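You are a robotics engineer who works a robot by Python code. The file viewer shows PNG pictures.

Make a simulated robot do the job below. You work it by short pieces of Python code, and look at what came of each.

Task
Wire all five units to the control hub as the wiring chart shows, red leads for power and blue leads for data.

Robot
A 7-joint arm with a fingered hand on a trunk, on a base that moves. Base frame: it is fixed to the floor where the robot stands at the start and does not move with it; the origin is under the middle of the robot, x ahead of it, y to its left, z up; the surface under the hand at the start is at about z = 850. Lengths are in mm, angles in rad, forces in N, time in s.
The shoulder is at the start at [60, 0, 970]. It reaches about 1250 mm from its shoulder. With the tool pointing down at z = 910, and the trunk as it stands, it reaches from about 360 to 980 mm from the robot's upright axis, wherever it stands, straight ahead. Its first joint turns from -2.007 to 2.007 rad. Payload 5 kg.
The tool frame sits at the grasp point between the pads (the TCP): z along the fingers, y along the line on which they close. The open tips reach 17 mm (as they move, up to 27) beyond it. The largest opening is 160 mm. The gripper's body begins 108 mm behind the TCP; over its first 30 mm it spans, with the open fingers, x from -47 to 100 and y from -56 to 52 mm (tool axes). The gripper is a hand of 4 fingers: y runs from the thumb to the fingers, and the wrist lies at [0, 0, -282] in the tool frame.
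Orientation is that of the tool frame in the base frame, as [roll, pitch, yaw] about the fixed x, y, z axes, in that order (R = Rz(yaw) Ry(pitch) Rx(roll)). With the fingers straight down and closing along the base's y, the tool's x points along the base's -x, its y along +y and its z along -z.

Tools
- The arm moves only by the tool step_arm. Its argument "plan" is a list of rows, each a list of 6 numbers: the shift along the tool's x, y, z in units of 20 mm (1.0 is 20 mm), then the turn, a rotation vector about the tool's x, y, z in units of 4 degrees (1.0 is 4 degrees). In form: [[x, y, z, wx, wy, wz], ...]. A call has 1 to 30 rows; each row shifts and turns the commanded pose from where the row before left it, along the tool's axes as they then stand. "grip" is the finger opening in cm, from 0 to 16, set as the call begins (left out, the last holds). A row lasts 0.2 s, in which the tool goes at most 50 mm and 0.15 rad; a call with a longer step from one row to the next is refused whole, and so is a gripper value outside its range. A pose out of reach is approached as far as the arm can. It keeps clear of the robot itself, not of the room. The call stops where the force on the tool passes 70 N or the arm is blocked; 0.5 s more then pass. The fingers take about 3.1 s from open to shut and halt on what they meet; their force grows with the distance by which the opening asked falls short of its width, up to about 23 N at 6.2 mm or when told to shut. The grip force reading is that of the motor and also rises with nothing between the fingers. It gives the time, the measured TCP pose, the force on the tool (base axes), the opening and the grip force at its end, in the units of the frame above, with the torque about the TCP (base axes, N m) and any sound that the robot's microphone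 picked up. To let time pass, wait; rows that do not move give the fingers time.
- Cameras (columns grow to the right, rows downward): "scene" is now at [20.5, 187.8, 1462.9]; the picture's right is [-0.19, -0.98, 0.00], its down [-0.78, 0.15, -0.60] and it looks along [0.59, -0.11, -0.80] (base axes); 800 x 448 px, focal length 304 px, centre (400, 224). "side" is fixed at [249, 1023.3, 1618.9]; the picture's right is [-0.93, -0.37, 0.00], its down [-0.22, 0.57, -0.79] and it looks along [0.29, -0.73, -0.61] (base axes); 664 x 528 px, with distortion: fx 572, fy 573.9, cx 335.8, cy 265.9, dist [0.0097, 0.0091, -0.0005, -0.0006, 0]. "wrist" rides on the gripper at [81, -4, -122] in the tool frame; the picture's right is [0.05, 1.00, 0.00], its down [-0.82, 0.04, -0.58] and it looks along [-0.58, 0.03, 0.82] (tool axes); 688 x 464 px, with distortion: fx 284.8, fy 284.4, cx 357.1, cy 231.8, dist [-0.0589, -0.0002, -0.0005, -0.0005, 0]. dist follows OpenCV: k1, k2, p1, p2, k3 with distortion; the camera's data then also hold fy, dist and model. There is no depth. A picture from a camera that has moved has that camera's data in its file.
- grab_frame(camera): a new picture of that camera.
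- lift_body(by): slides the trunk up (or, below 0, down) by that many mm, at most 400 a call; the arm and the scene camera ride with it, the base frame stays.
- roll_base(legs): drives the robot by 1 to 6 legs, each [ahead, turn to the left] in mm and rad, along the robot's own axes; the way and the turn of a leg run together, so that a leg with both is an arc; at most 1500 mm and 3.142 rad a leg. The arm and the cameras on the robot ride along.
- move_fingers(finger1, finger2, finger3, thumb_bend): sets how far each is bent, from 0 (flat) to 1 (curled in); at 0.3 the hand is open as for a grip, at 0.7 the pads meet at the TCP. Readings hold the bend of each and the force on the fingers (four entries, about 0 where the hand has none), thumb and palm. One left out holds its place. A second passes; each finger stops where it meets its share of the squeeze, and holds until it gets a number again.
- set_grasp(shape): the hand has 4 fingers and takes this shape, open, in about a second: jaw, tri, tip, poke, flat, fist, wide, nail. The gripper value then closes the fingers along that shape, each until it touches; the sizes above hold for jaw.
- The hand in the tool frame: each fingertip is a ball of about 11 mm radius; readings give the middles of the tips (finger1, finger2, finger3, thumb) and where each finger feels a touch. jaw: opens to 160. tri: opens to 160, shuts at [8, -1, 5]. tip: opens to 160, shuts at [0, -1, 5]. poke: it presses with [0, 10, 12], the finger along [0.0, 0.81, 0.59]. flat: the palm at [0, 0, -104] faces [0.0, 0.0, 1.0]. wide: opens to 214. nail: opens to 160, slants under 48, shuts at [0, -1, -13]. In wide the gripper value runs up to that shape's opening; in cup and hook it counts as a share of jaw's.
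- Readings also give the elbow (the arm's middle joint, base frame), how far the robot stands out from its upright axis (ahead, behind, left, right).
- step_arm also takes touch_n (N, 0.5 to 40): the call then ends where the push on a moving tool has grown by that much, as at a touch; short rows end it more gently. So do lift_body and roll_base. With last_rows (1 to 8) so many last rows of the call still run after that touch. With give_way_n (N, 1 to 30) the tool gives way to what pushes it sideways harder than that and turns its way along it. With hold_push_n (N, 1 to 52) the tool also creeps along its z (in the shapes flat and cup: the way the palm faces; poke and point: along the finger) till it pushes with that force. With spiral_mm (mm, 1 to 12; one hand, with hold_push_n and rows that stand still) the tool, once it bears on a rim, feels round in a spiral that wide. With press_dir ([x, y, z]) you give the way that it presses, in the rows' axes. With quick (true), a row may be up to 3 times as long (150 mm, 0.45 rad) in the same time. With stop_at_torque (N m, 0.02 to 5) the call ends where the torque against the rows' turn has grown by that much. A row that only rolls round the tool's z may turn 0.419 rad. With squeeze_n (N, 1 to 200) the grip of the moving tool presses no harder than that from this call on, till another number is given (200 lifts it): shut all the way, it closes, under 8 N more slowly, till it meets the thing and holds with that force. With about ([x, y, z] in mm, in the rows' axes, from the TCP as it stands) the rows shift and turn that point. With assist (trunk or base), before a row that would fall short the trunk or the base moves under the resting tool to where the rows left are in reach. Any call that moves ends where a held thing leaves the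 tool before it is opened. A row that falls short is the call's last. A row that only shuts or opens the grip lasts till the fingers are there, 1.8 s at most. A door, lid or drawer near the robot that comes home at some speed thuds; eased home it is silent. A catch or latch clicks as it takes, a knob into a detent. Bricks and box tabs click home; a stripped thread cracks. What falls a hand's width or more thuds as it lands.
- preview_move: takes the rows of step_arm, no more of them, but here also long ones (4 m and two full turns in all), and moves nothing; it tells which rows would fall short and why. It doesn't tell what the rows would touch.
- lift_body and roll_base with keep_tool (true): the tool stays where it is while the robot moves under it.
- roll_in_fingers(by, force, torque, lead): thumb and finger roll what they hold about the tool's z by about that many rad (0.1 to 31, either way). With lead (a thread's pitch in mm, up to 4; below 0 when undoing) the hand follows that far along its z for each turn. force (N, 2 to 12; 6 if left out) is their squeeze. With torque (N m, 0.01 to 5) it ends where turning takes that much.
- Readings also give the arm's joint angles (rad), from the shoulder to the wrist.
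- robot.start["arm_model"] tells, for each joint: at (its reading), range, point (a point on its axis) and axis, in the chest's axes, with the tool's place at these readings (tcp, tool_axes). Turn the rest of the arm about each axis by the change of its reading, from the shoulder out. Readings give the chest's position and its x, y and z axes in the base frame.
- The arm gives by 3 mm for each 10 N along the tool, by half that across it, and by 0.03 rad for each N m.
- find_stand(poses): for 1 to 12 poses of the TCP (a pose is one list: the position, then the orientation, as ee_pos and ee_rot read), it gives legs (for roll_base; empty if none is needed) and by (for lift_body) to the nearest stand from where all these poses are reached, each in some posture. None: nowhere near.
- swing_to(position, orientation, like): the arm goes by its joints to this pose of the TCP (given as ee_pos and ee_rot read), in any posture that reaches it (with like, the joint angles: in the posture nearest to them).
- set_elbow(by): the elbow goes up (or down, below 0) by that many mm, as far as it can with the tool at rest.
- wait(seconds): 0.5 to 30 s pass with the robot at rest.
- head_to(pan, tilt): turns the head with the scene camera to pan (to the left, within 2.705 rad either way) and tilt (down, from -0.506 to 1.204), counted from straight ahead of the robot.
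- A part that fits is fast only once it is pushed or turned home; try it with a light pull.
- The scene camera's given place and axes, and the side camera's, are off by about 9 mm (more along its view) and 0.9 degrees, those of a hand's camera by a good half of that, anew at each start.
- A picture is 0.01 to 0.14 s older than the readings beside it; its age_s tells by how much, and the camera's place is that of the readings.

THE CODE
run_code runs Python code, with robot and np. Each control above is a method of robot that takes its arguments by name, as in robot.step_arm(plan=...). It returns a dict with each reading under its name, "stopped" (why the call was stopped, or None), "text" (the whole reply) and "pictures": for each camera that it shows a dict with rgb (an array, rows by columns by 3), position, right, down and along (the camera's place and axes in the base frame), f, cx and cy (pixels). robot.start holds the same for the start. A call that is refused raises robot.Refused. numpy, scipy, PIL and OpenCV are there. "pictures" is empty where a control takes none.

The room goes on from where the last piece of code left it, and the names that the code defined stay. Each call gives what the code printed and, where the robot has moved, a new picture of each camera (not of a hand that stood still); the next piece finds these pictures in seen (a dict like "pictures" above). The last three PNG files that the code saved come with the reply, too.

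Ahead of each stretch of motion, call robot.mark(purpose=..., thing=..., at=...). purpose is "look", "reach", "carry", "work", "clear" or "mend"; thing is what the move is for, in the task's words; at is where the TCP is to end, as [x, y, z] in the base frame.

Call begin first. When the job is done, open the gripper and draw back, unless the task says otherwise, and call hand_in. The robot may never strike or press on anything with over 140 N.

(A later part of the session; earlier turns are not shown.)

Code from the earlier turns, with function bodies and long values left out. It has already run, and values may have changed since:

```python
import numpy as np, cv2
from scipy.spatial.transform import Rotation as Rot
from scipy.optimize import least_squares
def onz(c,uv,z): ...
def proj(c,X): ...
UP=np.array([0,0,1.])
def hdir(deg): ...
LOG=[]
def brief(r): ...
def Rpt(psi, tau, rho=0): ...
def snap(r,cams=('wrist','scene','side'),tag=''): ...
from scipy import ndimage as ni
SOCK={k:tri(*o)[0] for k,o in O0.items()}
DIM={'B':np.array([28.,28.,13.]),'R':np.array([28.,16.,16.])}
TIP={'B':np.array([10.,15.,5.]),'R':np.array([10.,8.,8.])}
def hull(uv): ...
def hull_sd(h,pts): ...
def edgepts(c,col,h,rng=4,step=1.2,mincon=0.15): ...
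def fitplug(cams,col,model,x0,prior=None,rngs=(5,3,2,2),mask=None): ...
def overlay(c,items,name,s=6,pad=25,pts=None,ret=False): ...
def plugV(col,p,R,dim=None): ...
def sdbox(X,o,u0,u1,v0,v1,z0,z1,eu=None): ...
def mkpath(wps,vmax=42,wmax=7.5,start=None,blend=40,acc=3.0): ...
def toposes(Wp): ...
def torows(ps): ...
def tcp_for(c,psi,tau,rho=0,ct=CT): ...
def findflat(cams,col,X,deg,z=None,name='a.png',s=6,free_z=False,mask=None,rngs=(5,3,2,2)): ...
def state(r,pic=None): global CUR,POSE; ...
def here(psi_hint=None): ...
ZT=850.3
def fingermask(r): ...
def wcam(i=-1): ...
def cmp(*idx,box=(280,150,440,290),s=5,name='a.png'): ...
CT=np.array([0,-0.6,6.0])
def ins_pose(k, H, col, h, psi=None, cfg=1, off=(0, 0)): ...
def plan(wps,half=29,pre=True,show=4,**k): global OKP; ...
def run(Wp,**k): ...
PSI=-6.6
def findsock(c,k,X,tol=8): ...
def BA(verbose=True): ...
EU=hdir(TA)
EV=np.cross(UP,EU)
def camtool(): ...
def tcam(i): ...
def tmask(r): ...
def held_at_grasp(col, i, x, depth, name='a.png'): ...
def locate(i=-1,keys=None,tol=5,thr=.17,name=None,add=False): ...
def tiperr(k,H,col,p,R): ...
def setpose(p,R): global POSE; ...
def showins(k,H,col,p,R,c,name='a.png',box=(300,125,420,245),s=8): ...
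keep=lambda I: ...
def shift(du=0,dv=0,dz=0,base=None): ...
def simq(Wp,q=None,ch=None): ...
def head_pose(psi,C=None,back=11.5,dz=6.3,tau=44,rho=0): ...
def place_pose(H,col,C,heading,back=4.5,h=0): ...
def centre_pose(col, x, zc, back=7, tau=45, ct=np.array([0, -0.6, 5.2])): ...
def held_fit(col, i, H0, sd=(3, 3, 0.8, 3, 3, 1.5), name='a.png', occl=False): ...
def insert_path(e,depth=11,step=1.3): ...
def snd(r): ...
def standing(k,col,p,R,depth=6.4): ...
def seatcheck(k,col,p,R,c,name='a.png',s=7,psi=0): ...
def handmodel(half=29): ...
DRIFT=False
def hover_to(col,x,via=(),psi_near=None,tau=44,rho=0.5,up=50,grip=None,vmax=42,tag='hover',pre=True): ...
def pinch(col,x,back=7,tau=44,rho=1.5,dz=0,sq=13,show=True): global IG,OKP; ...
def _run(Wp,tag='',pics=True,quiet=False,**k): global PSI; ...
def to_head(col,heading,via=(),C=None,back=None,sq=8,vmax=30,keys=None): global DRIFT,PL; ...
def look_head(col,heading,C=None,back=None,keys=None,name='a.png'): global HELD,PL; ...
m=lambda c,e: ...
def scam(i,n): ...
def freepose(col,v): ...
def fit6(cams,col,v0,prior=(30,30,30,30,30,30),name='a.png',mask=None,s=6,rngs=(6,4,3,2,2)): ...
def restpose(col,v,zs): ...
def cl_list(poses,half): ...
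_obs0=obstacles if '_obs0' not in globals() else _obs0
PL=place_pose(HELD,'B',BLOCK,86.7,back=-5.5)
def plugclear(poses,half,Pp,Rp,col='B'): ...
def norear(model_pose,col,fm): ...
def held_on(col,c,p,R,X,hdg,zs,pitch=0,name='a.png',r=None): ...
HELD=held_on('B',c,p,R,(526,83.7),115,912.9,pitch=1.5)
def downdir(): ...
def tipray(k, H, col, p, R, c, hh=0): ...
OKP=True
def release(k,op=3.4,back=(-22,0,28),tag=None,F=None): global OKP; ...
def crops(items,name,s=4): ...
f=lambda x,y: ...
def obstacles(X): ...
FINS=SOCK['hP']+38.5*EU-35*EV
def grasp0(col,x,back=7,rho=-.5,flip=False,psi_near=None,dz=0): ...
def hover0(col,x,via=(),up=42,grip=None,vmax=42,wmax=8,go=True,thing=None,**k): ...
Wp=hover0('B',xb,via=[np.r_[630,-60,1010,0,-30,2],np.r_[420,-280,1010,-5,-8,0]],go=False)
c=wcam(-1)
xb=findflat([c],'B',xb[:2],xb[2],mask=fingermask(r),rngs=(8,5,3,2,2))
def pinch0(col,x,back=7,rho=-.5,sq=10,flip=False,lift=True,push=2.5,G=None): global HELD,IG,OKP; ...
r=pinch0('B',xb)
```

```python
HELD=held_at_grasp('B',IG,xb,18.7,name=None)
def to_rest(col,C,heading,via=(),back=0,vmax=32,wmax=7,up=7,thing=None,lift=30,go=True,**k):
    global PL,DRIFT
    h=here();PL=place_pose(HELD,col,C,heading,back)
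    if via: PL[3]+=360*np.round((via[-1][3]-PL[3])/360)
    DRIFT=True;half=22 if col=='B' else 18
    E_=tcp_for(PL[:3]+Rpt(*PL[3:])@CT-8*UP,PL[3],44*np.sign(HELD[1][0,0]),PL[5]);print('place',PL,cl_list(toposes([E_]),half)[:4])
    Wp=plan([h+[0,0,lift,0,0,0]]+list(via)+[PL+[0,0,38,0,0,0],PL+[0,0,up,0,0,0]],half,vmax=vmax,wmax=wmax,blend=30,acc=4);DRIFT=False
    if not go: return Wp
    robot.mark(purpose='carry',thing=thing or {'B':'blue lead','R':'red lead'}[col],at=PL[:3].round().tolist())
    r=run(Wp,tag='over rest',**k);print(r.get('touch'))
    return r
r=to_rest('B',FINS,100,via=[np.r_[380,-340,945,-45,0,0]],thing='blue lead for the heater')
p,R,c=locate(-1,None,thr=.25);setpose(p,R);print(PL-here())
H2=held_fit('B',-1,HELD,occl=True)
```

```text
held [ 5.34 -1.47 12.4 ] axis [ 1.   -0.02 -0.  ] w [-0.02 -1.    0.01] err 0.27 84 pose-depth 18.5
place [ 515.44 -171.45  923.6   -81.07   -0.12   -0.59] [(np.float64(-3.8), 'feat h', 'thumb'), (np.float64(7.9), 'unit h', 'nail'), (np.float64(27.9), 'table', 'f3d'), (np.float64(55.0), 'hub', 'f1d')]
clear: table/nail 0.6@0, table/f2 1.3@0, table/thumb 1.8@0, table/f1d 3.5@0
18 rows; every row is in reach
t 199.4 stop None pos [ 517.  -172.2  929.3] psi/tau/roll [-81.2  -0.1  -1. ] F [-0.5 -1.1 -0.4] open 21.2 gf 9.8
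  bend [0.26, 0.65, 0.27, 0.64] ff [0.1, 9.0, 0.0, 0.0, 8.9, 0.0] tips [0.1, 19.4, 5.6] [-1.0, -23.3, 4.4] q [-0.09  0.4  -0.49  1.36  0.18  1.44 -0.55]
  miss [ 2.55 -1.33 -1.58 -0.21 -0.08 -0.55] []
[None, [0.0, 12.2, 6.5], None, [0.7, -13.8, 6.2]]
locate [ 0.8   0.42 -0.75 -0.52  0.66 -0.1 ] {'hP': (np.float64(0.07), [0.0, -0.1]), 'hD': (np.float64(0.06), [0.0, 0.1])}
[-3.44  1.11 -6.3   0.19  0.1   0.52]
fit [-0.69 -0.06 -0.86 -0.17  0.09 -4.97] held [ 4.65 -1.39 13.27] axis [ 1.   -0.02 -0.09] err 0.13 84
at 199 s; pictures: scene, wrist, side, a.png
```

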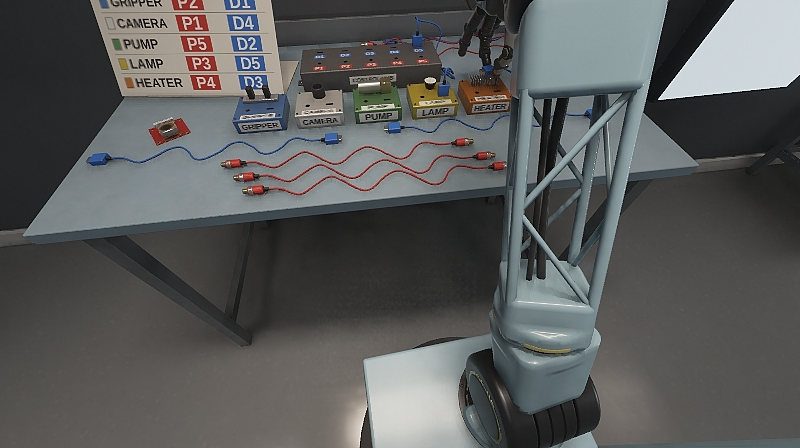

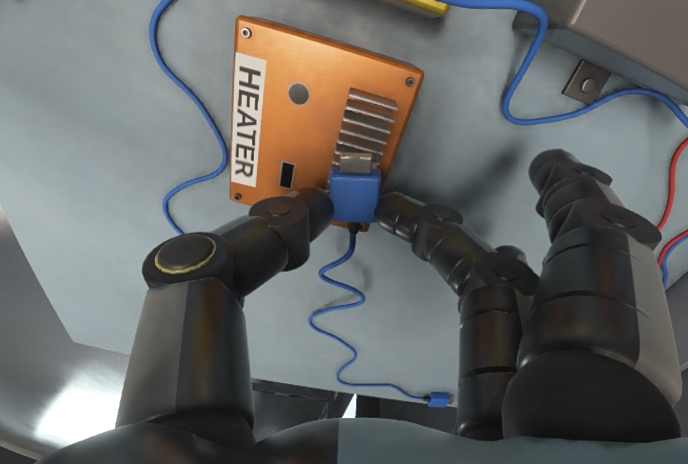

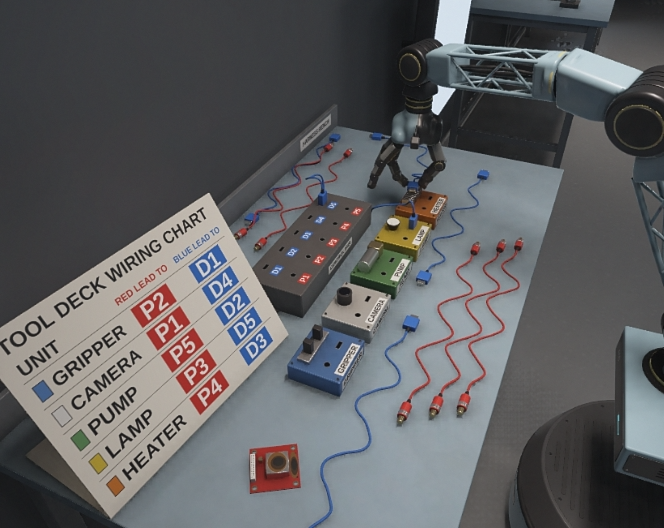

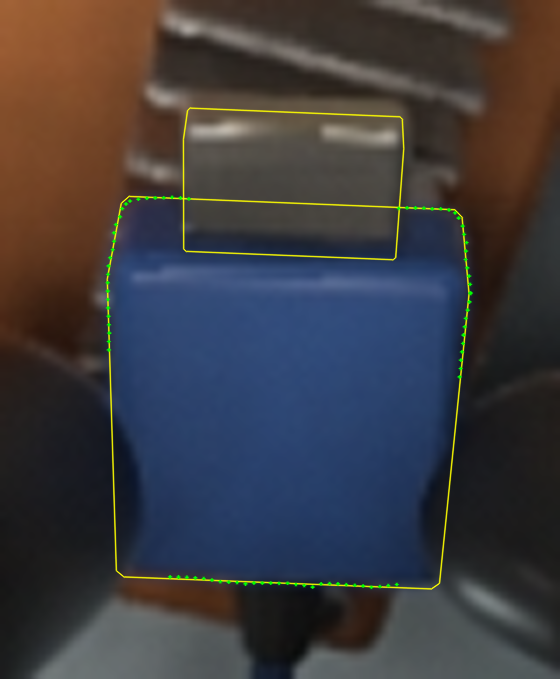

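```python
b=here();d=PL-b;d[3:]=0;d[:3]+=-1.4*EU;OKP=True
Wp=np.array([b,b+d*[.6,.6,.2,0,0,0],b+d*[1,1,.5,0,0,0]]+[b+d+[0,0,1.5-k*1.2,0,0,0] for k in range(0,6)])
r=run(Wp,pics=False,touch_n=2.5);print(r.get('touch'))
snap(r,cams=('wrist',),tag='on fins')
robot.mark(purpose='work',thing='blue lead: seat it deeper in the pinch',at=(PL[:3]-[0,0,8]).round().tolist())
b=here()
r=run(np.array([b+[0,0,-z,0,0,0] for z in(0,1,2.5,4,5.5,7,8)]),pics=False,squeeze_n=4);print(r.get('touch'))
snap(r,cams=('wrist',),tag='pushed')
p,R,c=locate(-1,None,thr=.25);setpose(p,R);print(here())
cmp(-3,-2,-1,box=(290,140,430,280),s=4)
```

```text
t 201.1 stop stopped in row 6: the force on the tool changed by as much as was asked; the commanded pose now lies on the row's line, as far along as the tool got pos [ 511.1 -171.7  922.1] psi/tau/roll [-81.2  -0.1  -1. ] F [-0.7 -0.2  0.1] open 21.2 gf 10.0
  bend [0.26, 0.65, 0.27, 0.64] ff [0.0, 9.2, 0.0, 0.0, 9.2, 0.0] tips [0.1, 19.4, 5.6] [-1.0, -23.3, 4.4] q [-0.1   0.39 -0.48  1.39  0.17  1.42 -0.55]
  miss [-3.79  0.75  3.53 -0.06  0.1   0.03] []
[None, [0.2, 11.7, 6.2], None, [-0.4, -14.3, 6.2]]
t 202.4 stop None pos [ 511.3 -171.5  918.7] psi/tau/roll [-81.2  -0.1  -0.8] F [-2.2  1.8  6.3] open 23.5 gf 3.7
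  bend [0.21, 0.65, 0.21, 0.64] ff [0.0, 4.8, 0.1, 0.0, 6.4, 0.0] tips [0.0, 21.3, 6.0] [-1.0, -23.3, 4.4] q [-0.09  0.39 -0.48  1.4   0.17  1.41 -0.55]
  miss [ 1.17  0.02  3.29  0.11 -0.06  0.09] []
[None, [0.2, 12.8, 5.4], None, [-0.2, -12.7, 3.2]]
locate [ 1.    1.3   0.65 -1.19  0.86  0.18] {'hP': (np.float64(0.06), [0.0, 0.0])}
[ 512.85 -171.92  918.22  -81.18   -0.25   -0.94]
at 202 s; pictures: scene, wrist, side, a.png
```

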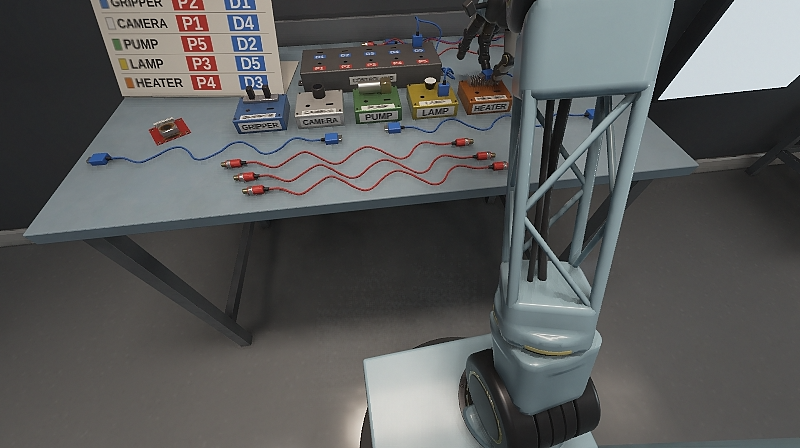

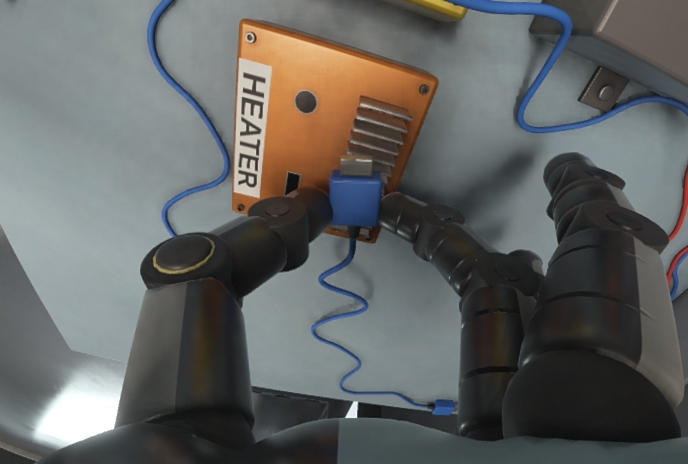

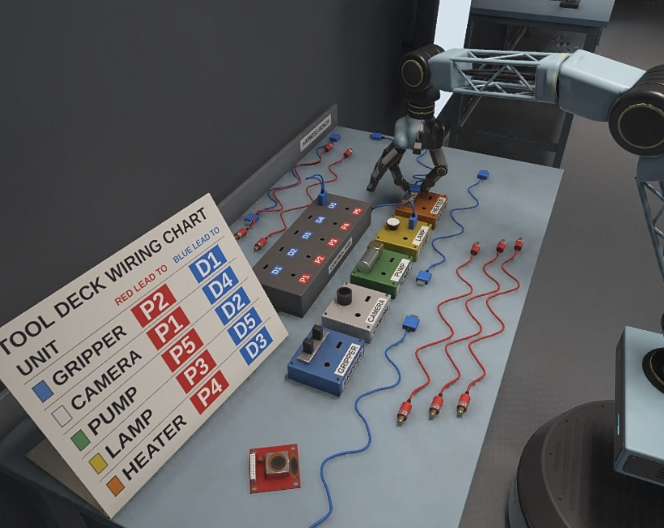

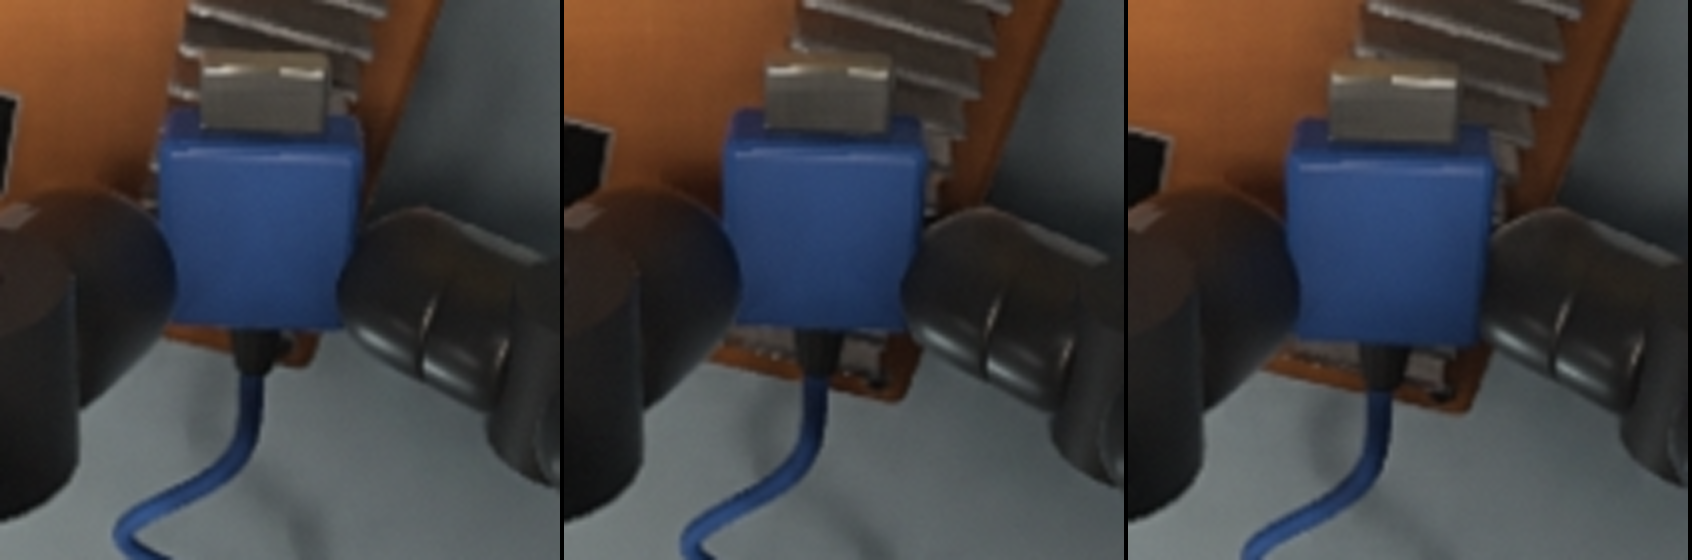

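```python
def tiltpath(tau1,down,n=9,dxy=(0,0,0),rho1=None,psi1=None):
    b=here();c0=b[:3]+Rpt(*b[3:])@CT;rho1=b[5] if rho1 is None else rho1;psi1=b[3] if psi1 is None else psi1
    s=np.linspace(0,1,n+1);s=.5*s+.5*(3*s*s-2*s**3)
    return np.array([tcp_for(c0+f*(np.array(dxy)-down*UP),b[3]+(psi1-b[3])*f,b[4]+(tau1-b[4])*f,b[5]+(rho1-b[5])*f) for f in s])
def check(Wp,half=22,show=4):
    global OKP
    ps=toposes(Wp);print(cl_list(ps,half)[:show]);t=robot.preview_move(plan=torows(ps))['text'].split('\n')[0];print(t[:300]);OKP='every row is in reach' in t
Wp=tiltpath(44,4.5,dxy=EU*1.0,rho1=1.0);check(Wp)
r=run(Wp,tag='tilted');print(r.get('touch'))
p,R,c=locate(-1,None,thr=.25);setpose(p,R);print(here(),(p+R@CT)[2]-904.9)
cmp(-2,-1,box=(290,140,430,280),s=5)
```

```text
[(np.float64(-3.5), 'feat h', 'thumb'), (np.float64(5.3), 'unit h', 'nail'), (np.float64(40.7), 'hub', 'f1'), (np.float64(40.7), 'table', 'f3')]
every row is in reach
t 204.7 stop None pos [ 513.2 -175.8  910.2] psi/tau/roll [-81.5  44.    1.1] F [-1.2  0.3  6. ] open 20.7 gf 3.6
  bend [0.19, 0.65, 0.19, 0.64] ff [0.0, 4.3, 0.0, 0.0, 5.6, 0.0] tips [0.5, 19.6, 5.9] [0.3, -22.3, 3.3] q [ 0.31  0.61 -0.31  1.22  0.74  1.87 -0.75]
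  miss [-1.48 -1.85 -0.63 -0.28 -0.02 -0.05] []
[None, [-0.2, 12.2, 7.9], None, [-3.9, -13.4, 4.6]]
locate [ 1.12 -0.26 -0.24  0.77  2.33 -1.89] {'P5': (np.float64(0.06), [-0.0, -0.0]), 'hP': (np.float64(0.08), [0.0, 0.0])}
[ 514.48 -176.67  911.09  -81.37   44.02    1.1 ] 1.8634517133997406
at 205 s; pictures: scene, wrist, side, a.png
```

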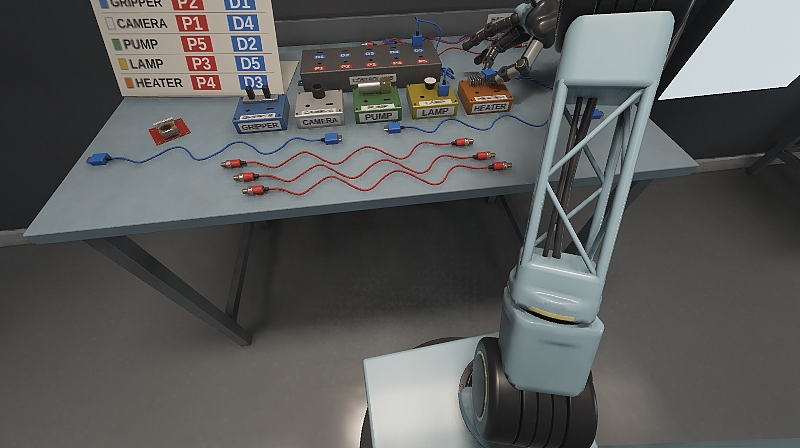

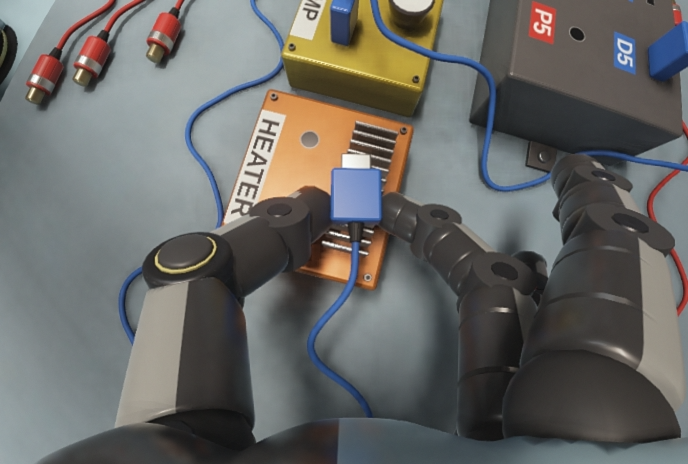

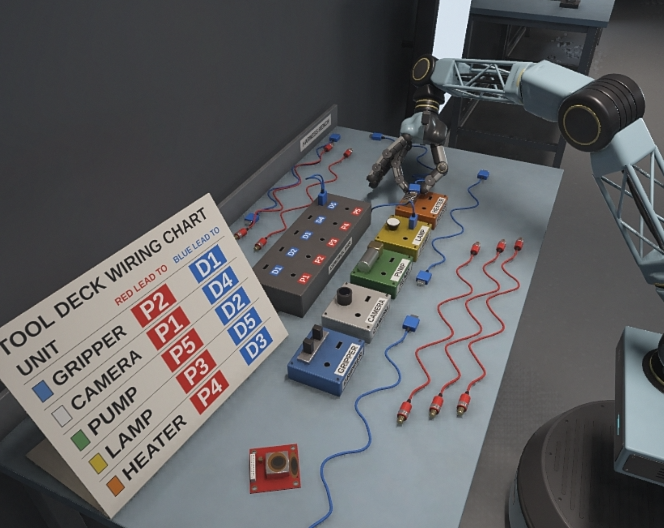

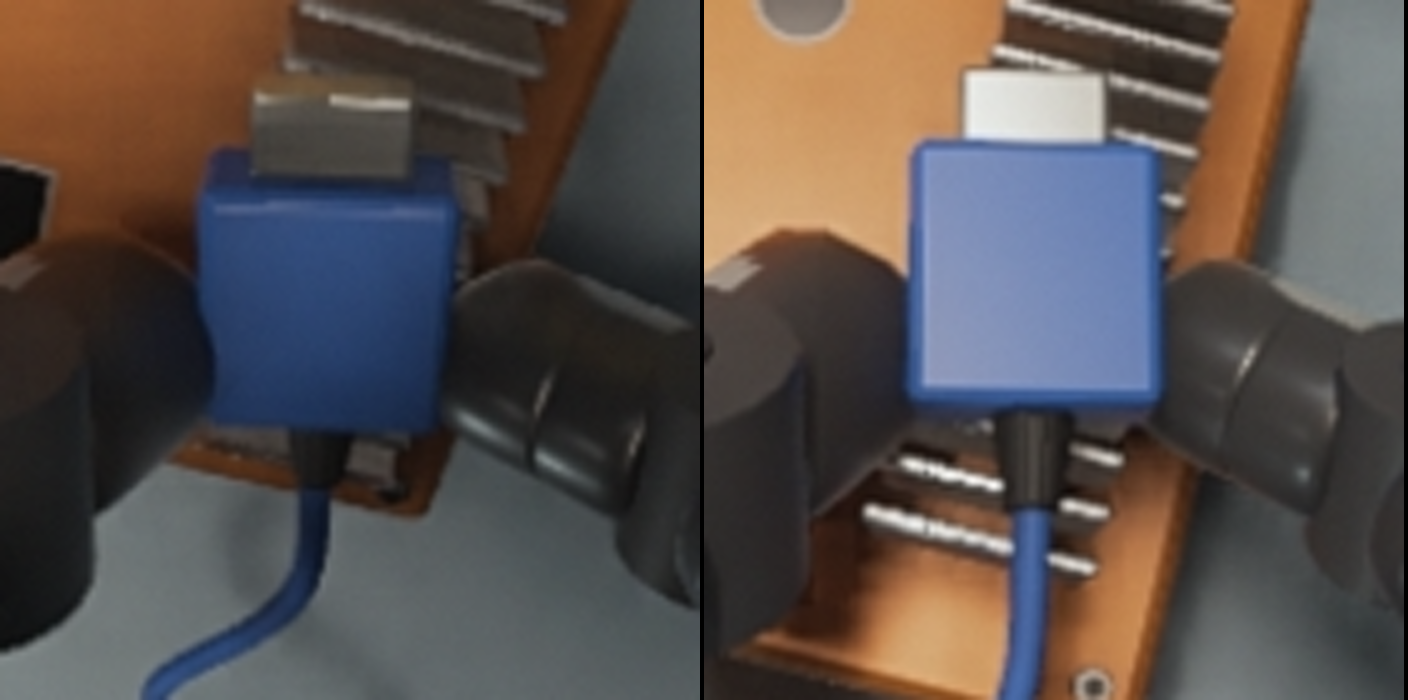

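```python
def widthpx(i,rows,col='B'):
    im=LOG[i]['wrist']['rgb'].astype(float);s=im[...,2]-im[...,0] if col=='B' else im[...,0]-im[...,2]
    out=[]
    for y in rows:
        v=s[y,315:395];x=np.arange(315,395);m=np.median(v[32:48]);l=np.median(v[4:10]);rr=np.median(v[-10:-4])
        a=np.clip((v[:40]-l)/(m-l),0,1);b=np.clip((v[40:]-rr)/(m-rr),0,1);out.append(a[8:].sum()+b[:-8].sum())
    return np.round(out,1)
X=onz(c,(356,194),917)
for zz in(903,905,907):
    v=fit6([c],'B',[X[0],X[1],zz+6.3,100,0,0],prior=(30,30,30,30,.05,3),name='a.png',mask=norear(freepose('B',[X[0],X[1],zz+6.3,100,0,0])[:2],'B',fingermask(r)),rngs=(3,2,2))
Pp,Rp,_=freepose('B',v)
print([np.round(Rp.T@(p+R@np.array(CUR['fingertips'][k])-Pp),1) for k in(1,3)])
cmp(65,66,-1,box=(315,145,395,245),s=8,name='b.png')
```

```text
plug6 [ 512.07 -166.23  909.08  100.71    0.     -0.05] err 0.11 [78]
plug6 [ 512.06 -166.24  909.1   100.74    0.      0.06] err 0.12 [78]
plug6 [ 512.07 -166.24  909.11  100.7     0.     -0.05] err 0.11 [78]
[array([ -6.9, -20.2,  -1.6]), array([-7.4, 21.7, -0.6])]
at 205 s; pictures: a.png, b.png
```

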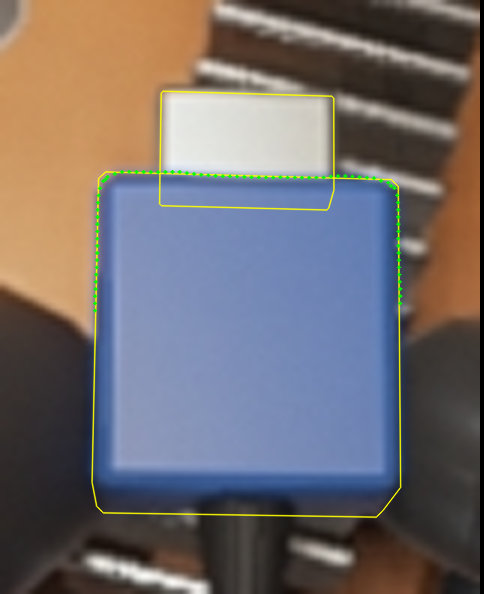

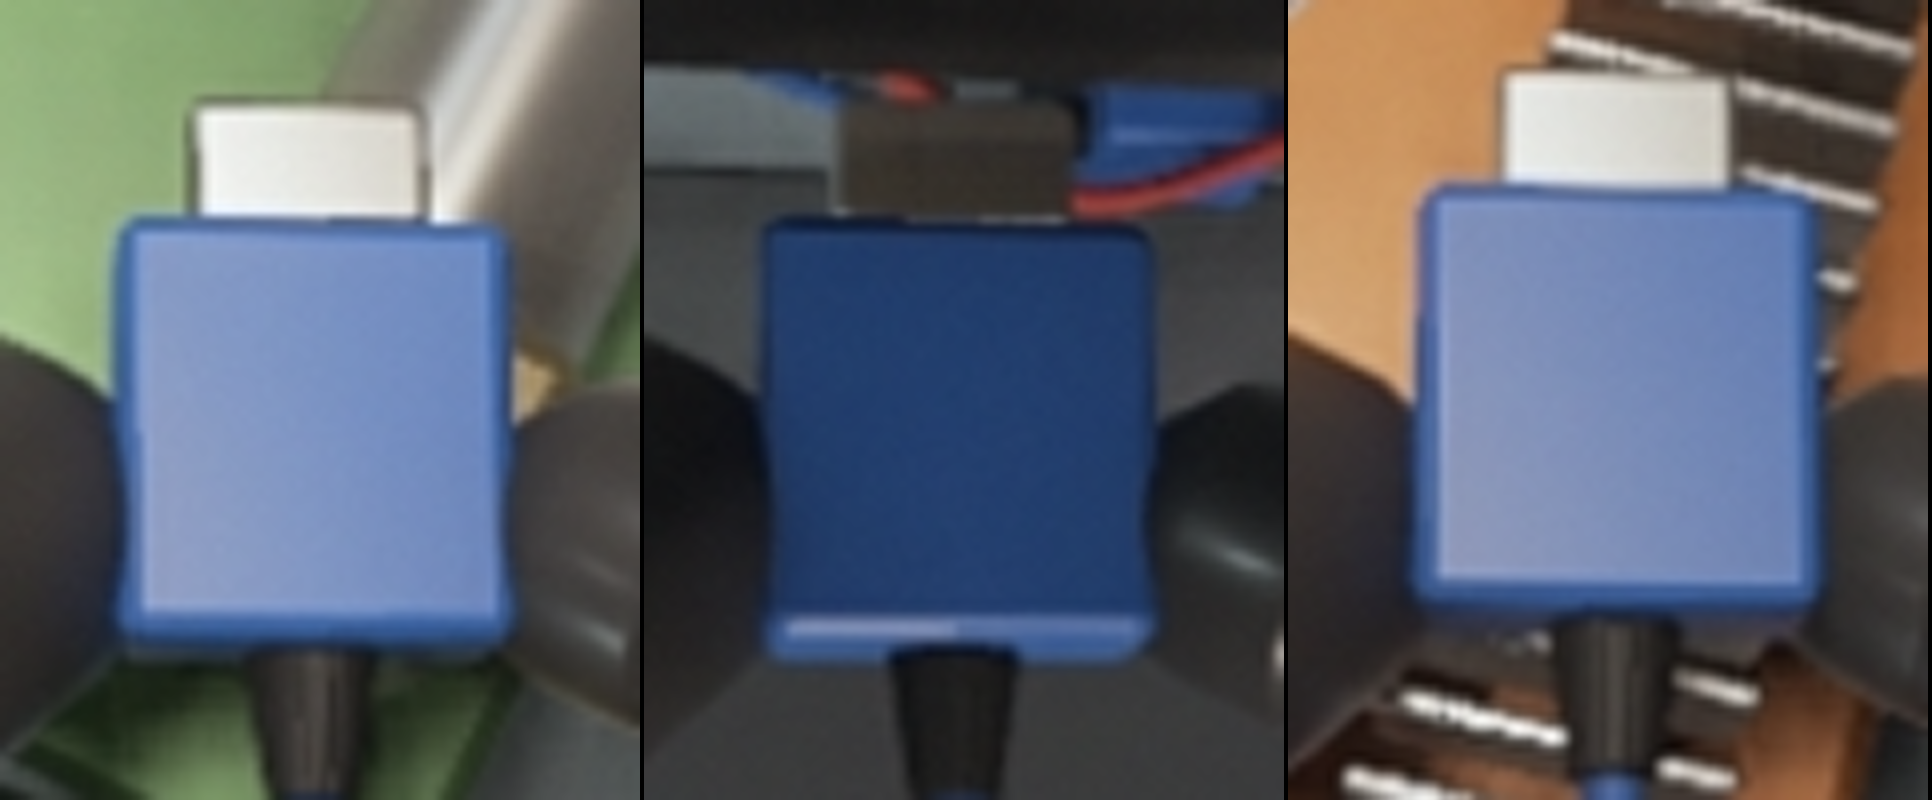

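```python
HELD=held_on('B',c,p,R,(512,-166.2),100.7,904.9,pitch=0,name=None);H_on=HELD
def firm(col,lift=7):
    global OKP
    b=here();OKP=True
    r=run(np.array([b+[0,0,z,0,0,0] for z in(0,1,2,2.5,3,lift*.7,lift)]),pics=False,grip=0,squeeze_n=200,quiet=True)
    r=state(robot.move_fingers(finger1=0,finger3=0));brief(r);print(r.get('touch'))
    snap(r,cams=('wrist',),tag='firm');return r
def held_upd(col,i,H0,name='a.png',rear=False):
    # keep depth (along the plug's normal) and pitch; fit along-axis, sideways, yaw and roll
    c=tcam(i);m=lambda v:(H0[0]+H0[1]@np.r_[v[:2],0],H0[1]@Rot.from_rotvec(np.radians([v[2],0,v[3]])).as_matrix(),DIM[col])
    fm=tmask(LOG[i]['r']);mk=fm if rear else norear(H0,col,fm)
    v,E,e=fitplug([c],col,m,np.zeros(4),prior=np.array([3,3,1. if col=='B' else .05,3]),mask=mk,rngs=(3,2,2))
    H=m(v)[:2];print('upd',v,'held',H[0],'axis',H[1][:,0],'w',H[1][:,1],'err %.2f'%e,len(E[0]))
    if name: overlay(c,plugV(col,*H),name,6,14,E[0])
    return H
r=firm('B')
p,R,c=locate(-1,None,thr=.25);setpose(p,R);print(here())
HELD=held_upd('B',-1,H_on);cmp(-2,-1,box=(315,145,395,245),s=8,name='b.png')
```

```text
on support [ 512.04 -167.06  101.38    2.04] err 0.21 78
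  tips in plug frame [array([ -6.4, -20.5,  -2.9]), array([-6.3, 21.5, -3.5])]
t 207.3 stop None pos [ 514.  -175.1  915.9] psi/tau/roll [-81.4  44.1   1.1] F [ 0.01 -0.28 -0.16] open 131.3 gf 18.9
  bend [0.04, 0.67, 0.04, 0.65] ff [0.0, 19.0, 0.0, 0.0, 19.0, 0.0] tips [-0.2, 17.1, 5.0] [-0.3, -20.1, 2.9] q [ 0.31  0.61 -0.31  1.21  0.74  1.88 -0.75]
[None, [0.2, 13.1, 5.1], None, [0.2, -13.7, 2.8]]
locate [ 0.45 -0.28 -0.09  0.58  1.14 -1.53] {'P5': (np.float64(0.06), [-0.0, -0.0]), 'hP': (np.float64(0.1), [0.0, 0.0])}
[ 515.   -176.5   916.37  -81.31   44.16    1.12]
upd [-0.43 -0.09  0.61  0.55] held [ 6.87 -0.85  6.47] axis [ 0.72 -0.06  0.69] w [ 0.   -1.   -0.09] err 0.08 74
at 207 s; pictures: scene, wrist, side, a.png, b.png
```

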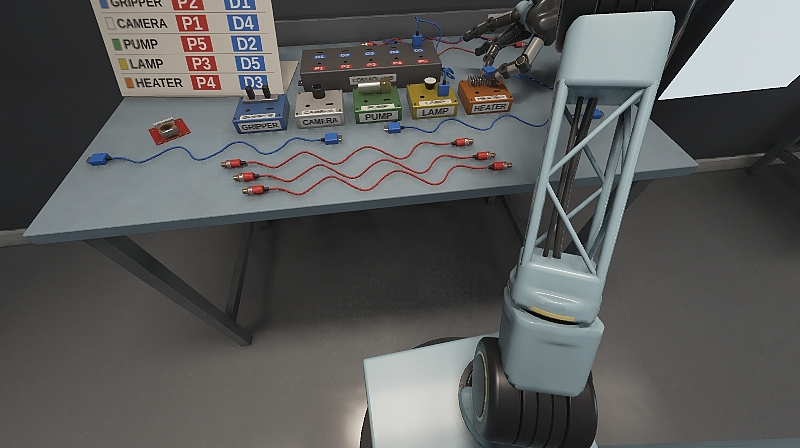

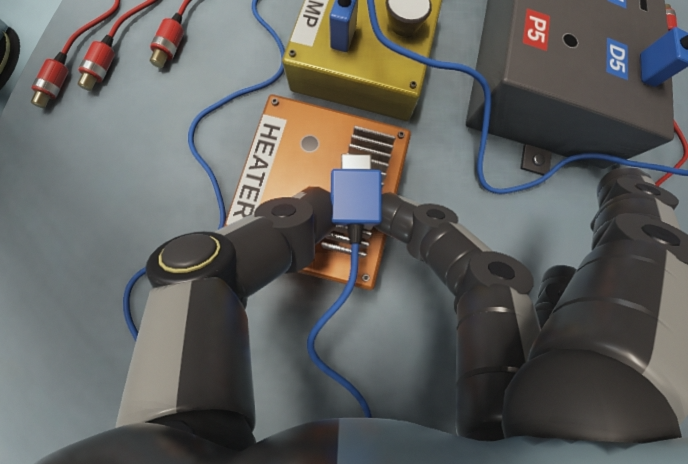

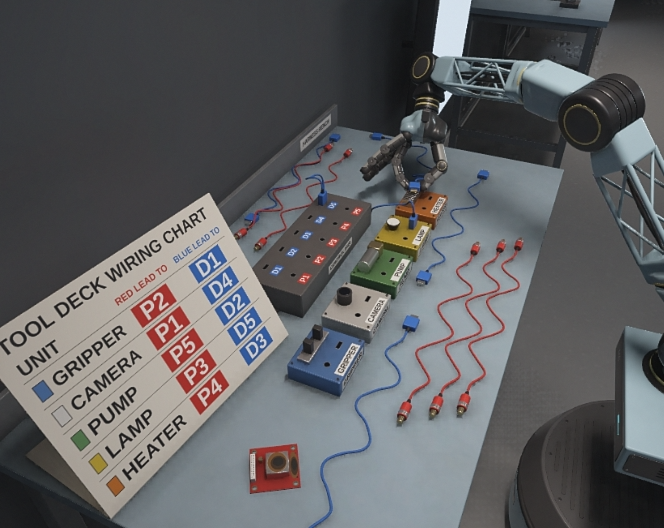

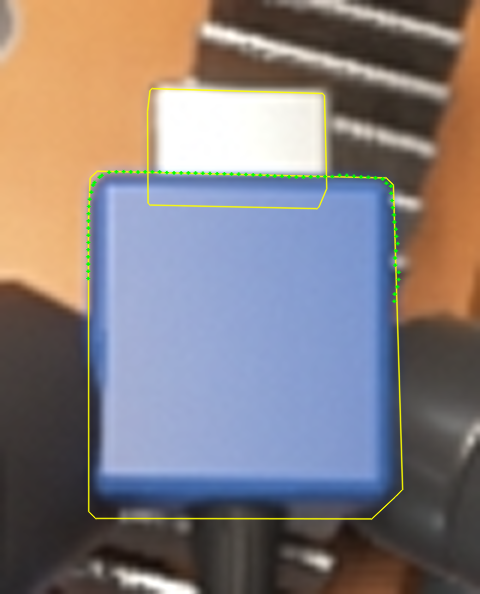

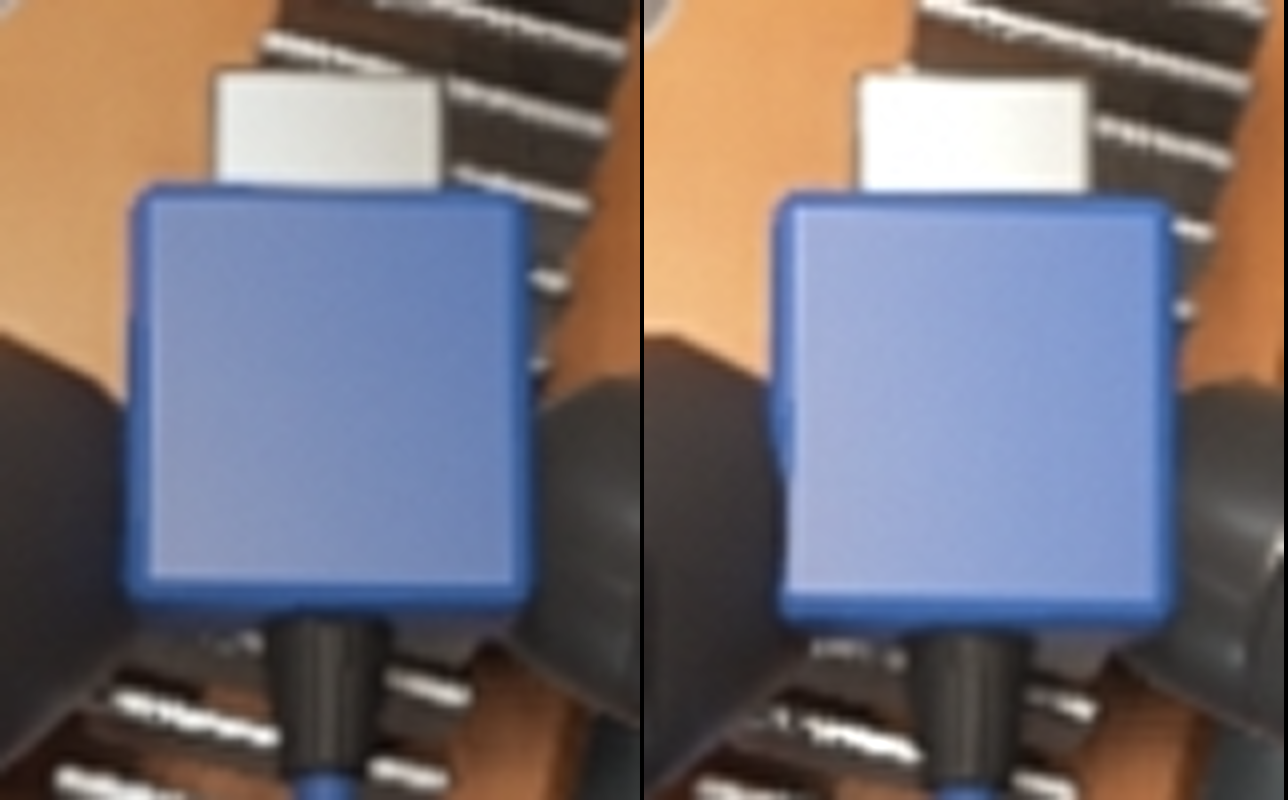

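```python
def to_socket(k,col,via=(),lift=30,hh=9,vmax=30,wmax=8,psi=None,go=True,over=24):
    global INS
    h=here();INS=ins_pose(k,HELD,col,hh,psi=psi)
    if via: INS[3]+=360*np.round((via[-1][3]-INS[3])/360)
    print('ins',INS,cl_list(toposes([INS+[0,0,-hh-TIP[col][0]-.5,0,0,0]]),22 if col=='B' else 17)[:4])
    Wp=plan([h+[0,0,lift,0,0,0]]+list(via)+[INS+[0,0,over+8,0,0,0],INS+[0,0,8,0,0,0]],22,vmax=vmax,wmax=wmax,blend=30,acc=3)
    Wp=np.vstack([Wp]+[INS+[0,0,z,0,0,0] for z in(4.5,2,.6,0)])
    if not go: return Wp
    robot.mark(purpose='carry',thing={'B':'blue lead','R':'red lead'}[col]+' to socket '+NAME.get(k,k),at=INS[:3].round().tolist())
    r=run(Wp,tag='hover '+k);print(r.get('touch'));return r
NAME={u+s:n+(' power' if s=='P' else ' data') for u,n in zip('gcplh',['GRIPPER','CAMERA','PUMP','LAMP','HEATER']) for s in'PD'}
def look_ins(k,col,upd=True,keys=None,thr=.3):
    global HELD
    p,R,c=locate(-1,keys,thr=thr);setpose(p,R)
    if upd: HELD=held_upd(col,-1,HELD,name=None,rear=True)
    e=tiperr(k,HELD,col,p,R);showins(k,HELD,col,p,R,c,s=7);return e
r=to_socket('hD','B',via=[np.r_[490,-185,975,-35,0,2]],lift=25)
e=look_ins('hD','B')
```

```text
ins [ 473.78 -178.89  928.81    0.43  -46.06    3.29] [(np.float64(3.5), 'unit h', 'nail'), (np.float64(6.9), 'unit l', 'f1'), (np.float64(11.2), 'feat h', 'thumb'), (np.float64(20.9), 'plug lD', 'f1')]
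clear: feat h/thumb -1.2@0, feat h/f2 1.8@0, unit h/nail 10.3@0, feat h/nail 12.0@0
19 rows; every row is in reach
t 212.2 stop None pos [ 471.  -176.8  927.8] psi/tau/roll [  0.6 -46.1   3.5] F [ 0.4  0.1 -0.1] open 134.3 gf 19.0
  bend [0.02, 0.67, 0.04, 0.65] ff [0.0, 19.0, 0.0, 0.0, 19.0, 0.0] tips [-0.2, 17.1, 5.0] [-0.3, -20.1, 2.9] q [ 0.04 -0.05 -0.38  2.08  0.77  0.49 -2.56]
  miss [-1.37  0.33 -0.67  0.13  0.04  0.18] []
[None, [0.3, 13.3, 4.9], None, [-0.8, -12.5, 3.2]]
locate [ 0.44  1.47 -0.1  -1.03  2.12  0.25] {'lP': (np.float64(0.06), [0.0, -0.0]), 'hP': (np.float64(0.07), [-0.1, 0.0]), 'hD': (np.float64(0.12), [0.1, -0.0])}
upd [-0.36 -0.06 -0.72 -0.33] held [ 6.61 -0.77  6.22] axis [ 0.72 -0.05  0.69] w [-0.   -1.   -0.07] err 0.30 96
tip rel. socket (u,v,h) [-1.3   1.29 10.33] lean u,v [0.   0.54] yaw 1.0
at 212 s; pictures: scene, wrist, side, a.png
```

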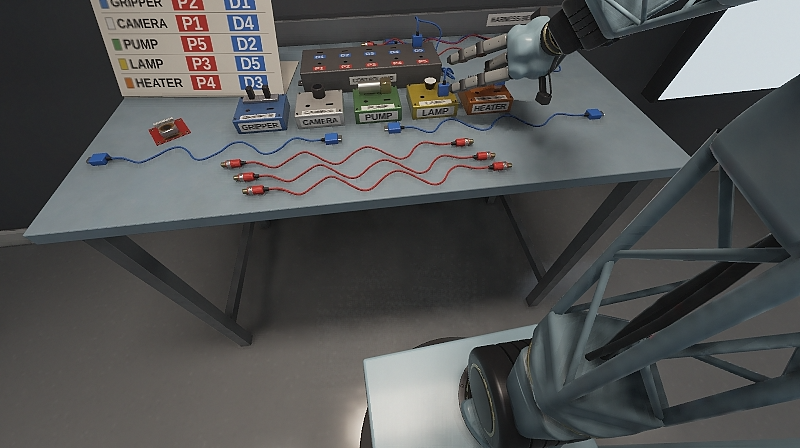

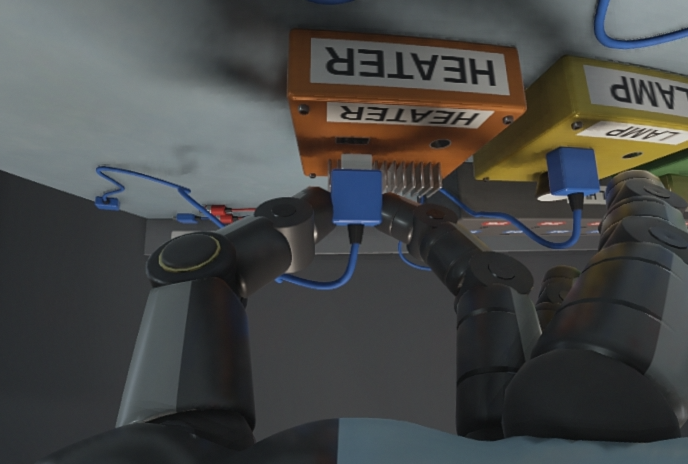

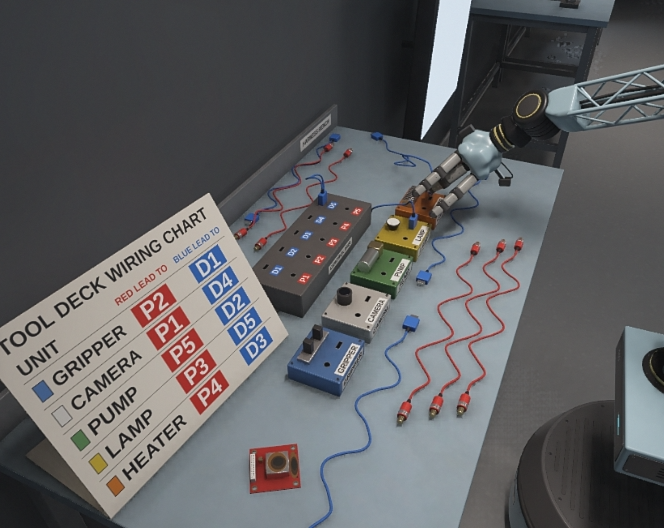

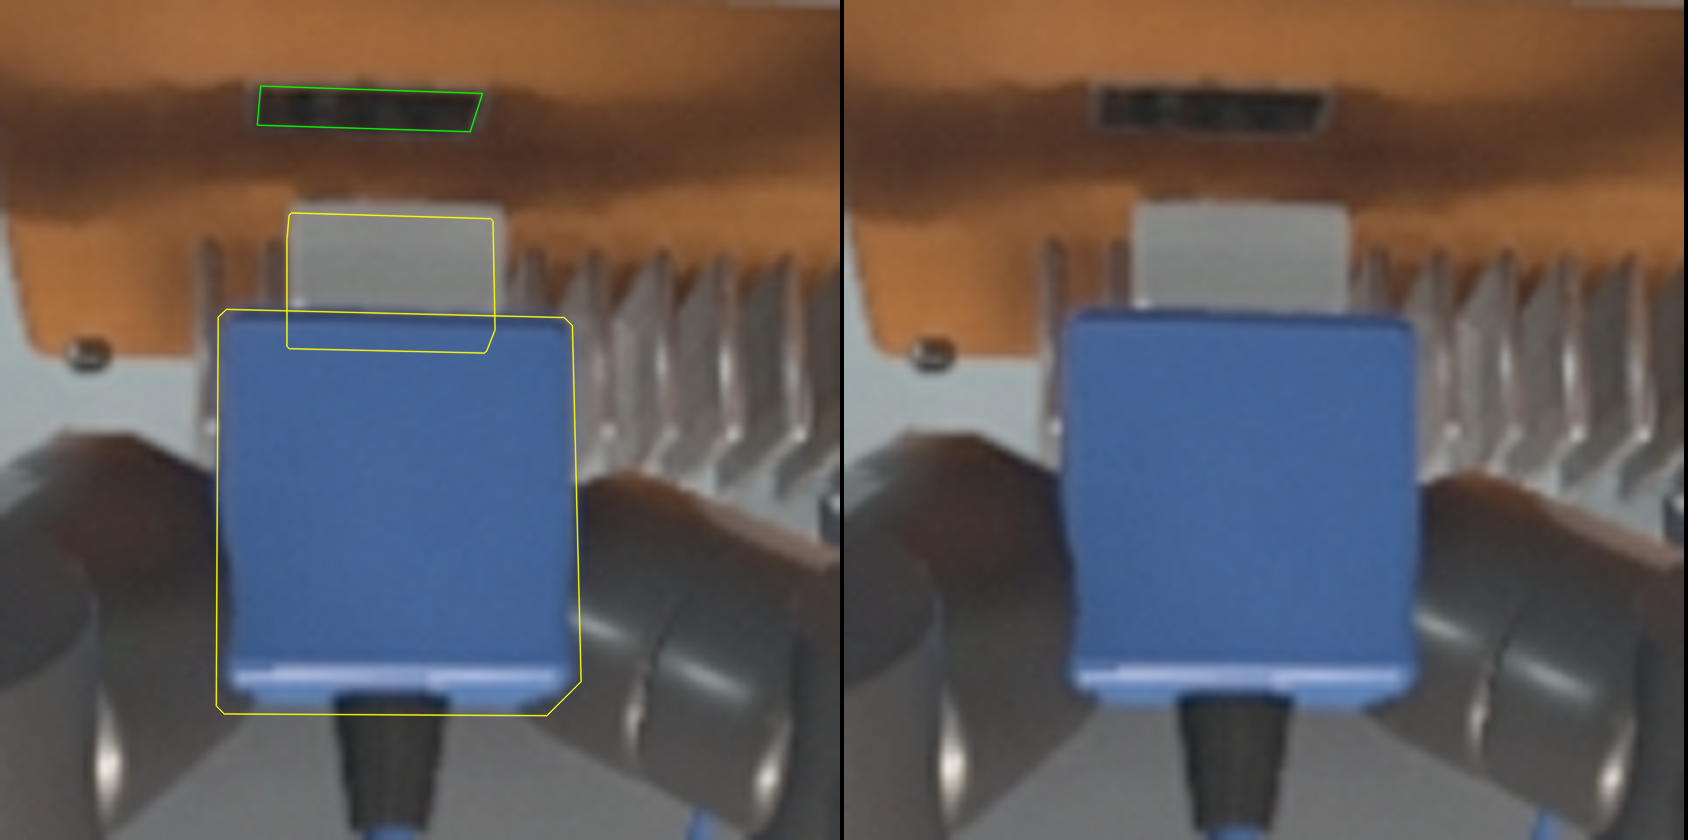

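```python
def gradedges(c,h,rng,step=1.0):
    im=ni.gaussian_filter(c['rgb'].astype(float),(.5,.5,0));out=[];cen=h.mean(0)
    for a,b in zip(h,np.roll(h,-1,0)):
        L=np.linalg.norm(b-a)
        if L<4: continue
        t=(b-a)/L;n=np.array([t[1],-t[0]]);n*=np.sign((a-cen)@n)
        for s in np.arange(2,L-1.9,step):
            d=np.arange(-rng-.5,rng+.51,.25);P=a+s*t+d[:,None]*n
            v=np.mean([np.array([ni.map_coordinates(im[...,k],[P[:,1]+o*t[1],P[:,0]+o*t[0]],order=3,prefilter=False) for k in range(3)]) for o in(-.7,0,.7)],0)
            g=np.linalg.norm(v[:,2:]-v[:,:-2],axis=0);j=g.argmax()
            if 0<j<len(g)-1 and g[j]>3:
                o=.5*(g[j-1]-g[j+1])/(g[j-1]-2*g[j]+g[j+1]);out.append(a+s*t+(d[j+1]+o*.25)*n)
    return np.array(out).reshape(-1,2)
def held_full(col,i,H0,sd=(2,2,.3,2,3,8),name=None,rear=True,tongue=True):
    # v: along, side, depth (mm); roll, yaw, pitch (deg, about the pinch line)
    c=tcam(i);fm=tmask(LOG[i]['r']);sd=np.array(sd,float)
    if col=='R': sd[3]=.01
    def m(v):
        Rr=H0[1]@Rot.from_rotvec(np.radians([v[3],v[5],v[4]])).as_matrix();o=H0[1].T@(CT-H0[0])
        return CT+H0[1]@v[:3]-Rr@o,Rr
    v=np.zeros(6)
    for rng in(3,2,1.5,1.5):
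        B,T=[hull(proj(c,V)) for V in plugV(col,*m(v))]
        e=edgepts(c,col,B,max(rng,2));e=e[(fm if rear else norear(m(v),col,fm))(c,e)]
        Hh=m(v);boot=hull(proj(c,Hh[0]+np.array([[-DIM[col][0]/2-a,y,z] for a in(-2,12) for y in(-6,6) for z in(-4,4)])@Hh[1].T))
        e=e[hull_sd(boot,e)>0]
        t=gradedges(c,T,rng) if tongue else np.zeros((0,2))
        if len(t): t=t[hull_sd(B,t)>2]
        def res(v):
            B,T=[hull(proj(c,V)) for V in plugV(col,*m(v))]
            return np.r_[hull_sd(B,e)+v[6],hull_sd(T,t) if len(t) else []]
        x=np.r_[v,0]
        from scipy.optimize import minimize
        f=lambda x:np.r_[np.sign(r_:=res(x))*np.sqrt(.25*np.log1p((r_/.5)**2))*.35,.3*x[:6]/sd,.3*x[6]/.25]
        x=least_squares(f,x,jac=lambda x:np.array([(f(x+d*.03)-f(x-d*.03))/.06 for d in np.eye(7)]).T).x;v=x[:6]
    H=m(v);print('full',np.round(x,2),'held',H[0],'axis',H[1][:,0],'w',H[1][:,1],len(e),len(t),'err %.2f'%np.median(np.abs(res(x))))
    if name: overlay(c,plugV(col,*H),name,7,14,np.vstack([e,t]))
    return H
HD5=(np.array([3.23,-1.87,10.5]),Rot.from_matrix(np.array([[.72,.03,.69],[-.06,-.99,.1],[.69,-.12,-.72]])).as_matrix())
for i in(65,66,67,68): Hx=held_full('B',i,HD5,rear=i>65,tongue=i<68,name='b.png' if i==66 else None)
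for i in(-3,-2): Hx=held_full('B',i,H_on,rear=False)
Hx=held_full('B',-1,HELD,name='a.png')
```

```text
full [-0.09  0.16 -0.01 -1.17 -0.85 -1.2  -0.05] held [ 3.25 -1.91 10.39] axis [ 0.74 -0.04  0.67] w [ 0.02 -1.   -0.09] 68 41 err 0.13
full [-0.45  0.25  0.1  -2.6  -0.63 -5.99  0.09] held [ 3.42 -1.93  9.78] axis [ 0.79 -0.04  0.61] w [ 0.01 -1.   -0.08] 84 36 err 0.30
full [-0.6   0.03  0.04 -0.8  -0.28 -4.09  0.13] held [ 3.14 -1.78  9.84] axis [ 0.77 -0.05  0.64] w [ 0.02 -0.99 -0.1 ] 80 23 err 0.21
full [-0.71 -0.2  -0.04 -1.03  0.59 -3.01  0.12] held [ 2.91 -1.64  9.89] axis [ 0.76 -0.07  0.65] w [ 0.01 -0.99 -0.11] 81 0 err 0.14
full [ 0.08 -0.06 -0.06 -0.04  0.15  1.26  0.18] held [ 7.18 -0.94  7.02] axis [ 0.7  -0.05  0.71] w [ 0.   -1.   -0.07] 77 36 err 0.16
full [-0.34 -0.07 -0.03 -0.6   0.12 -1.19  0.03] held [ 6.93 -0.93  6.39] axis [ 0.73 -0.05  0.68] w [-0.01 -1.   -0.07] 75 42 err 0.09
full [ 0.62  0.02 -0.02 -0.32 -0.14 -5.94  0.38] held [ 7.04 -0.79  5.98] axis [ 0.79 -0.04  0.62] w [-0.   -1.   -0.07] 78 47 err 0.13
at 212 s; pictures: b.png, a.png
```

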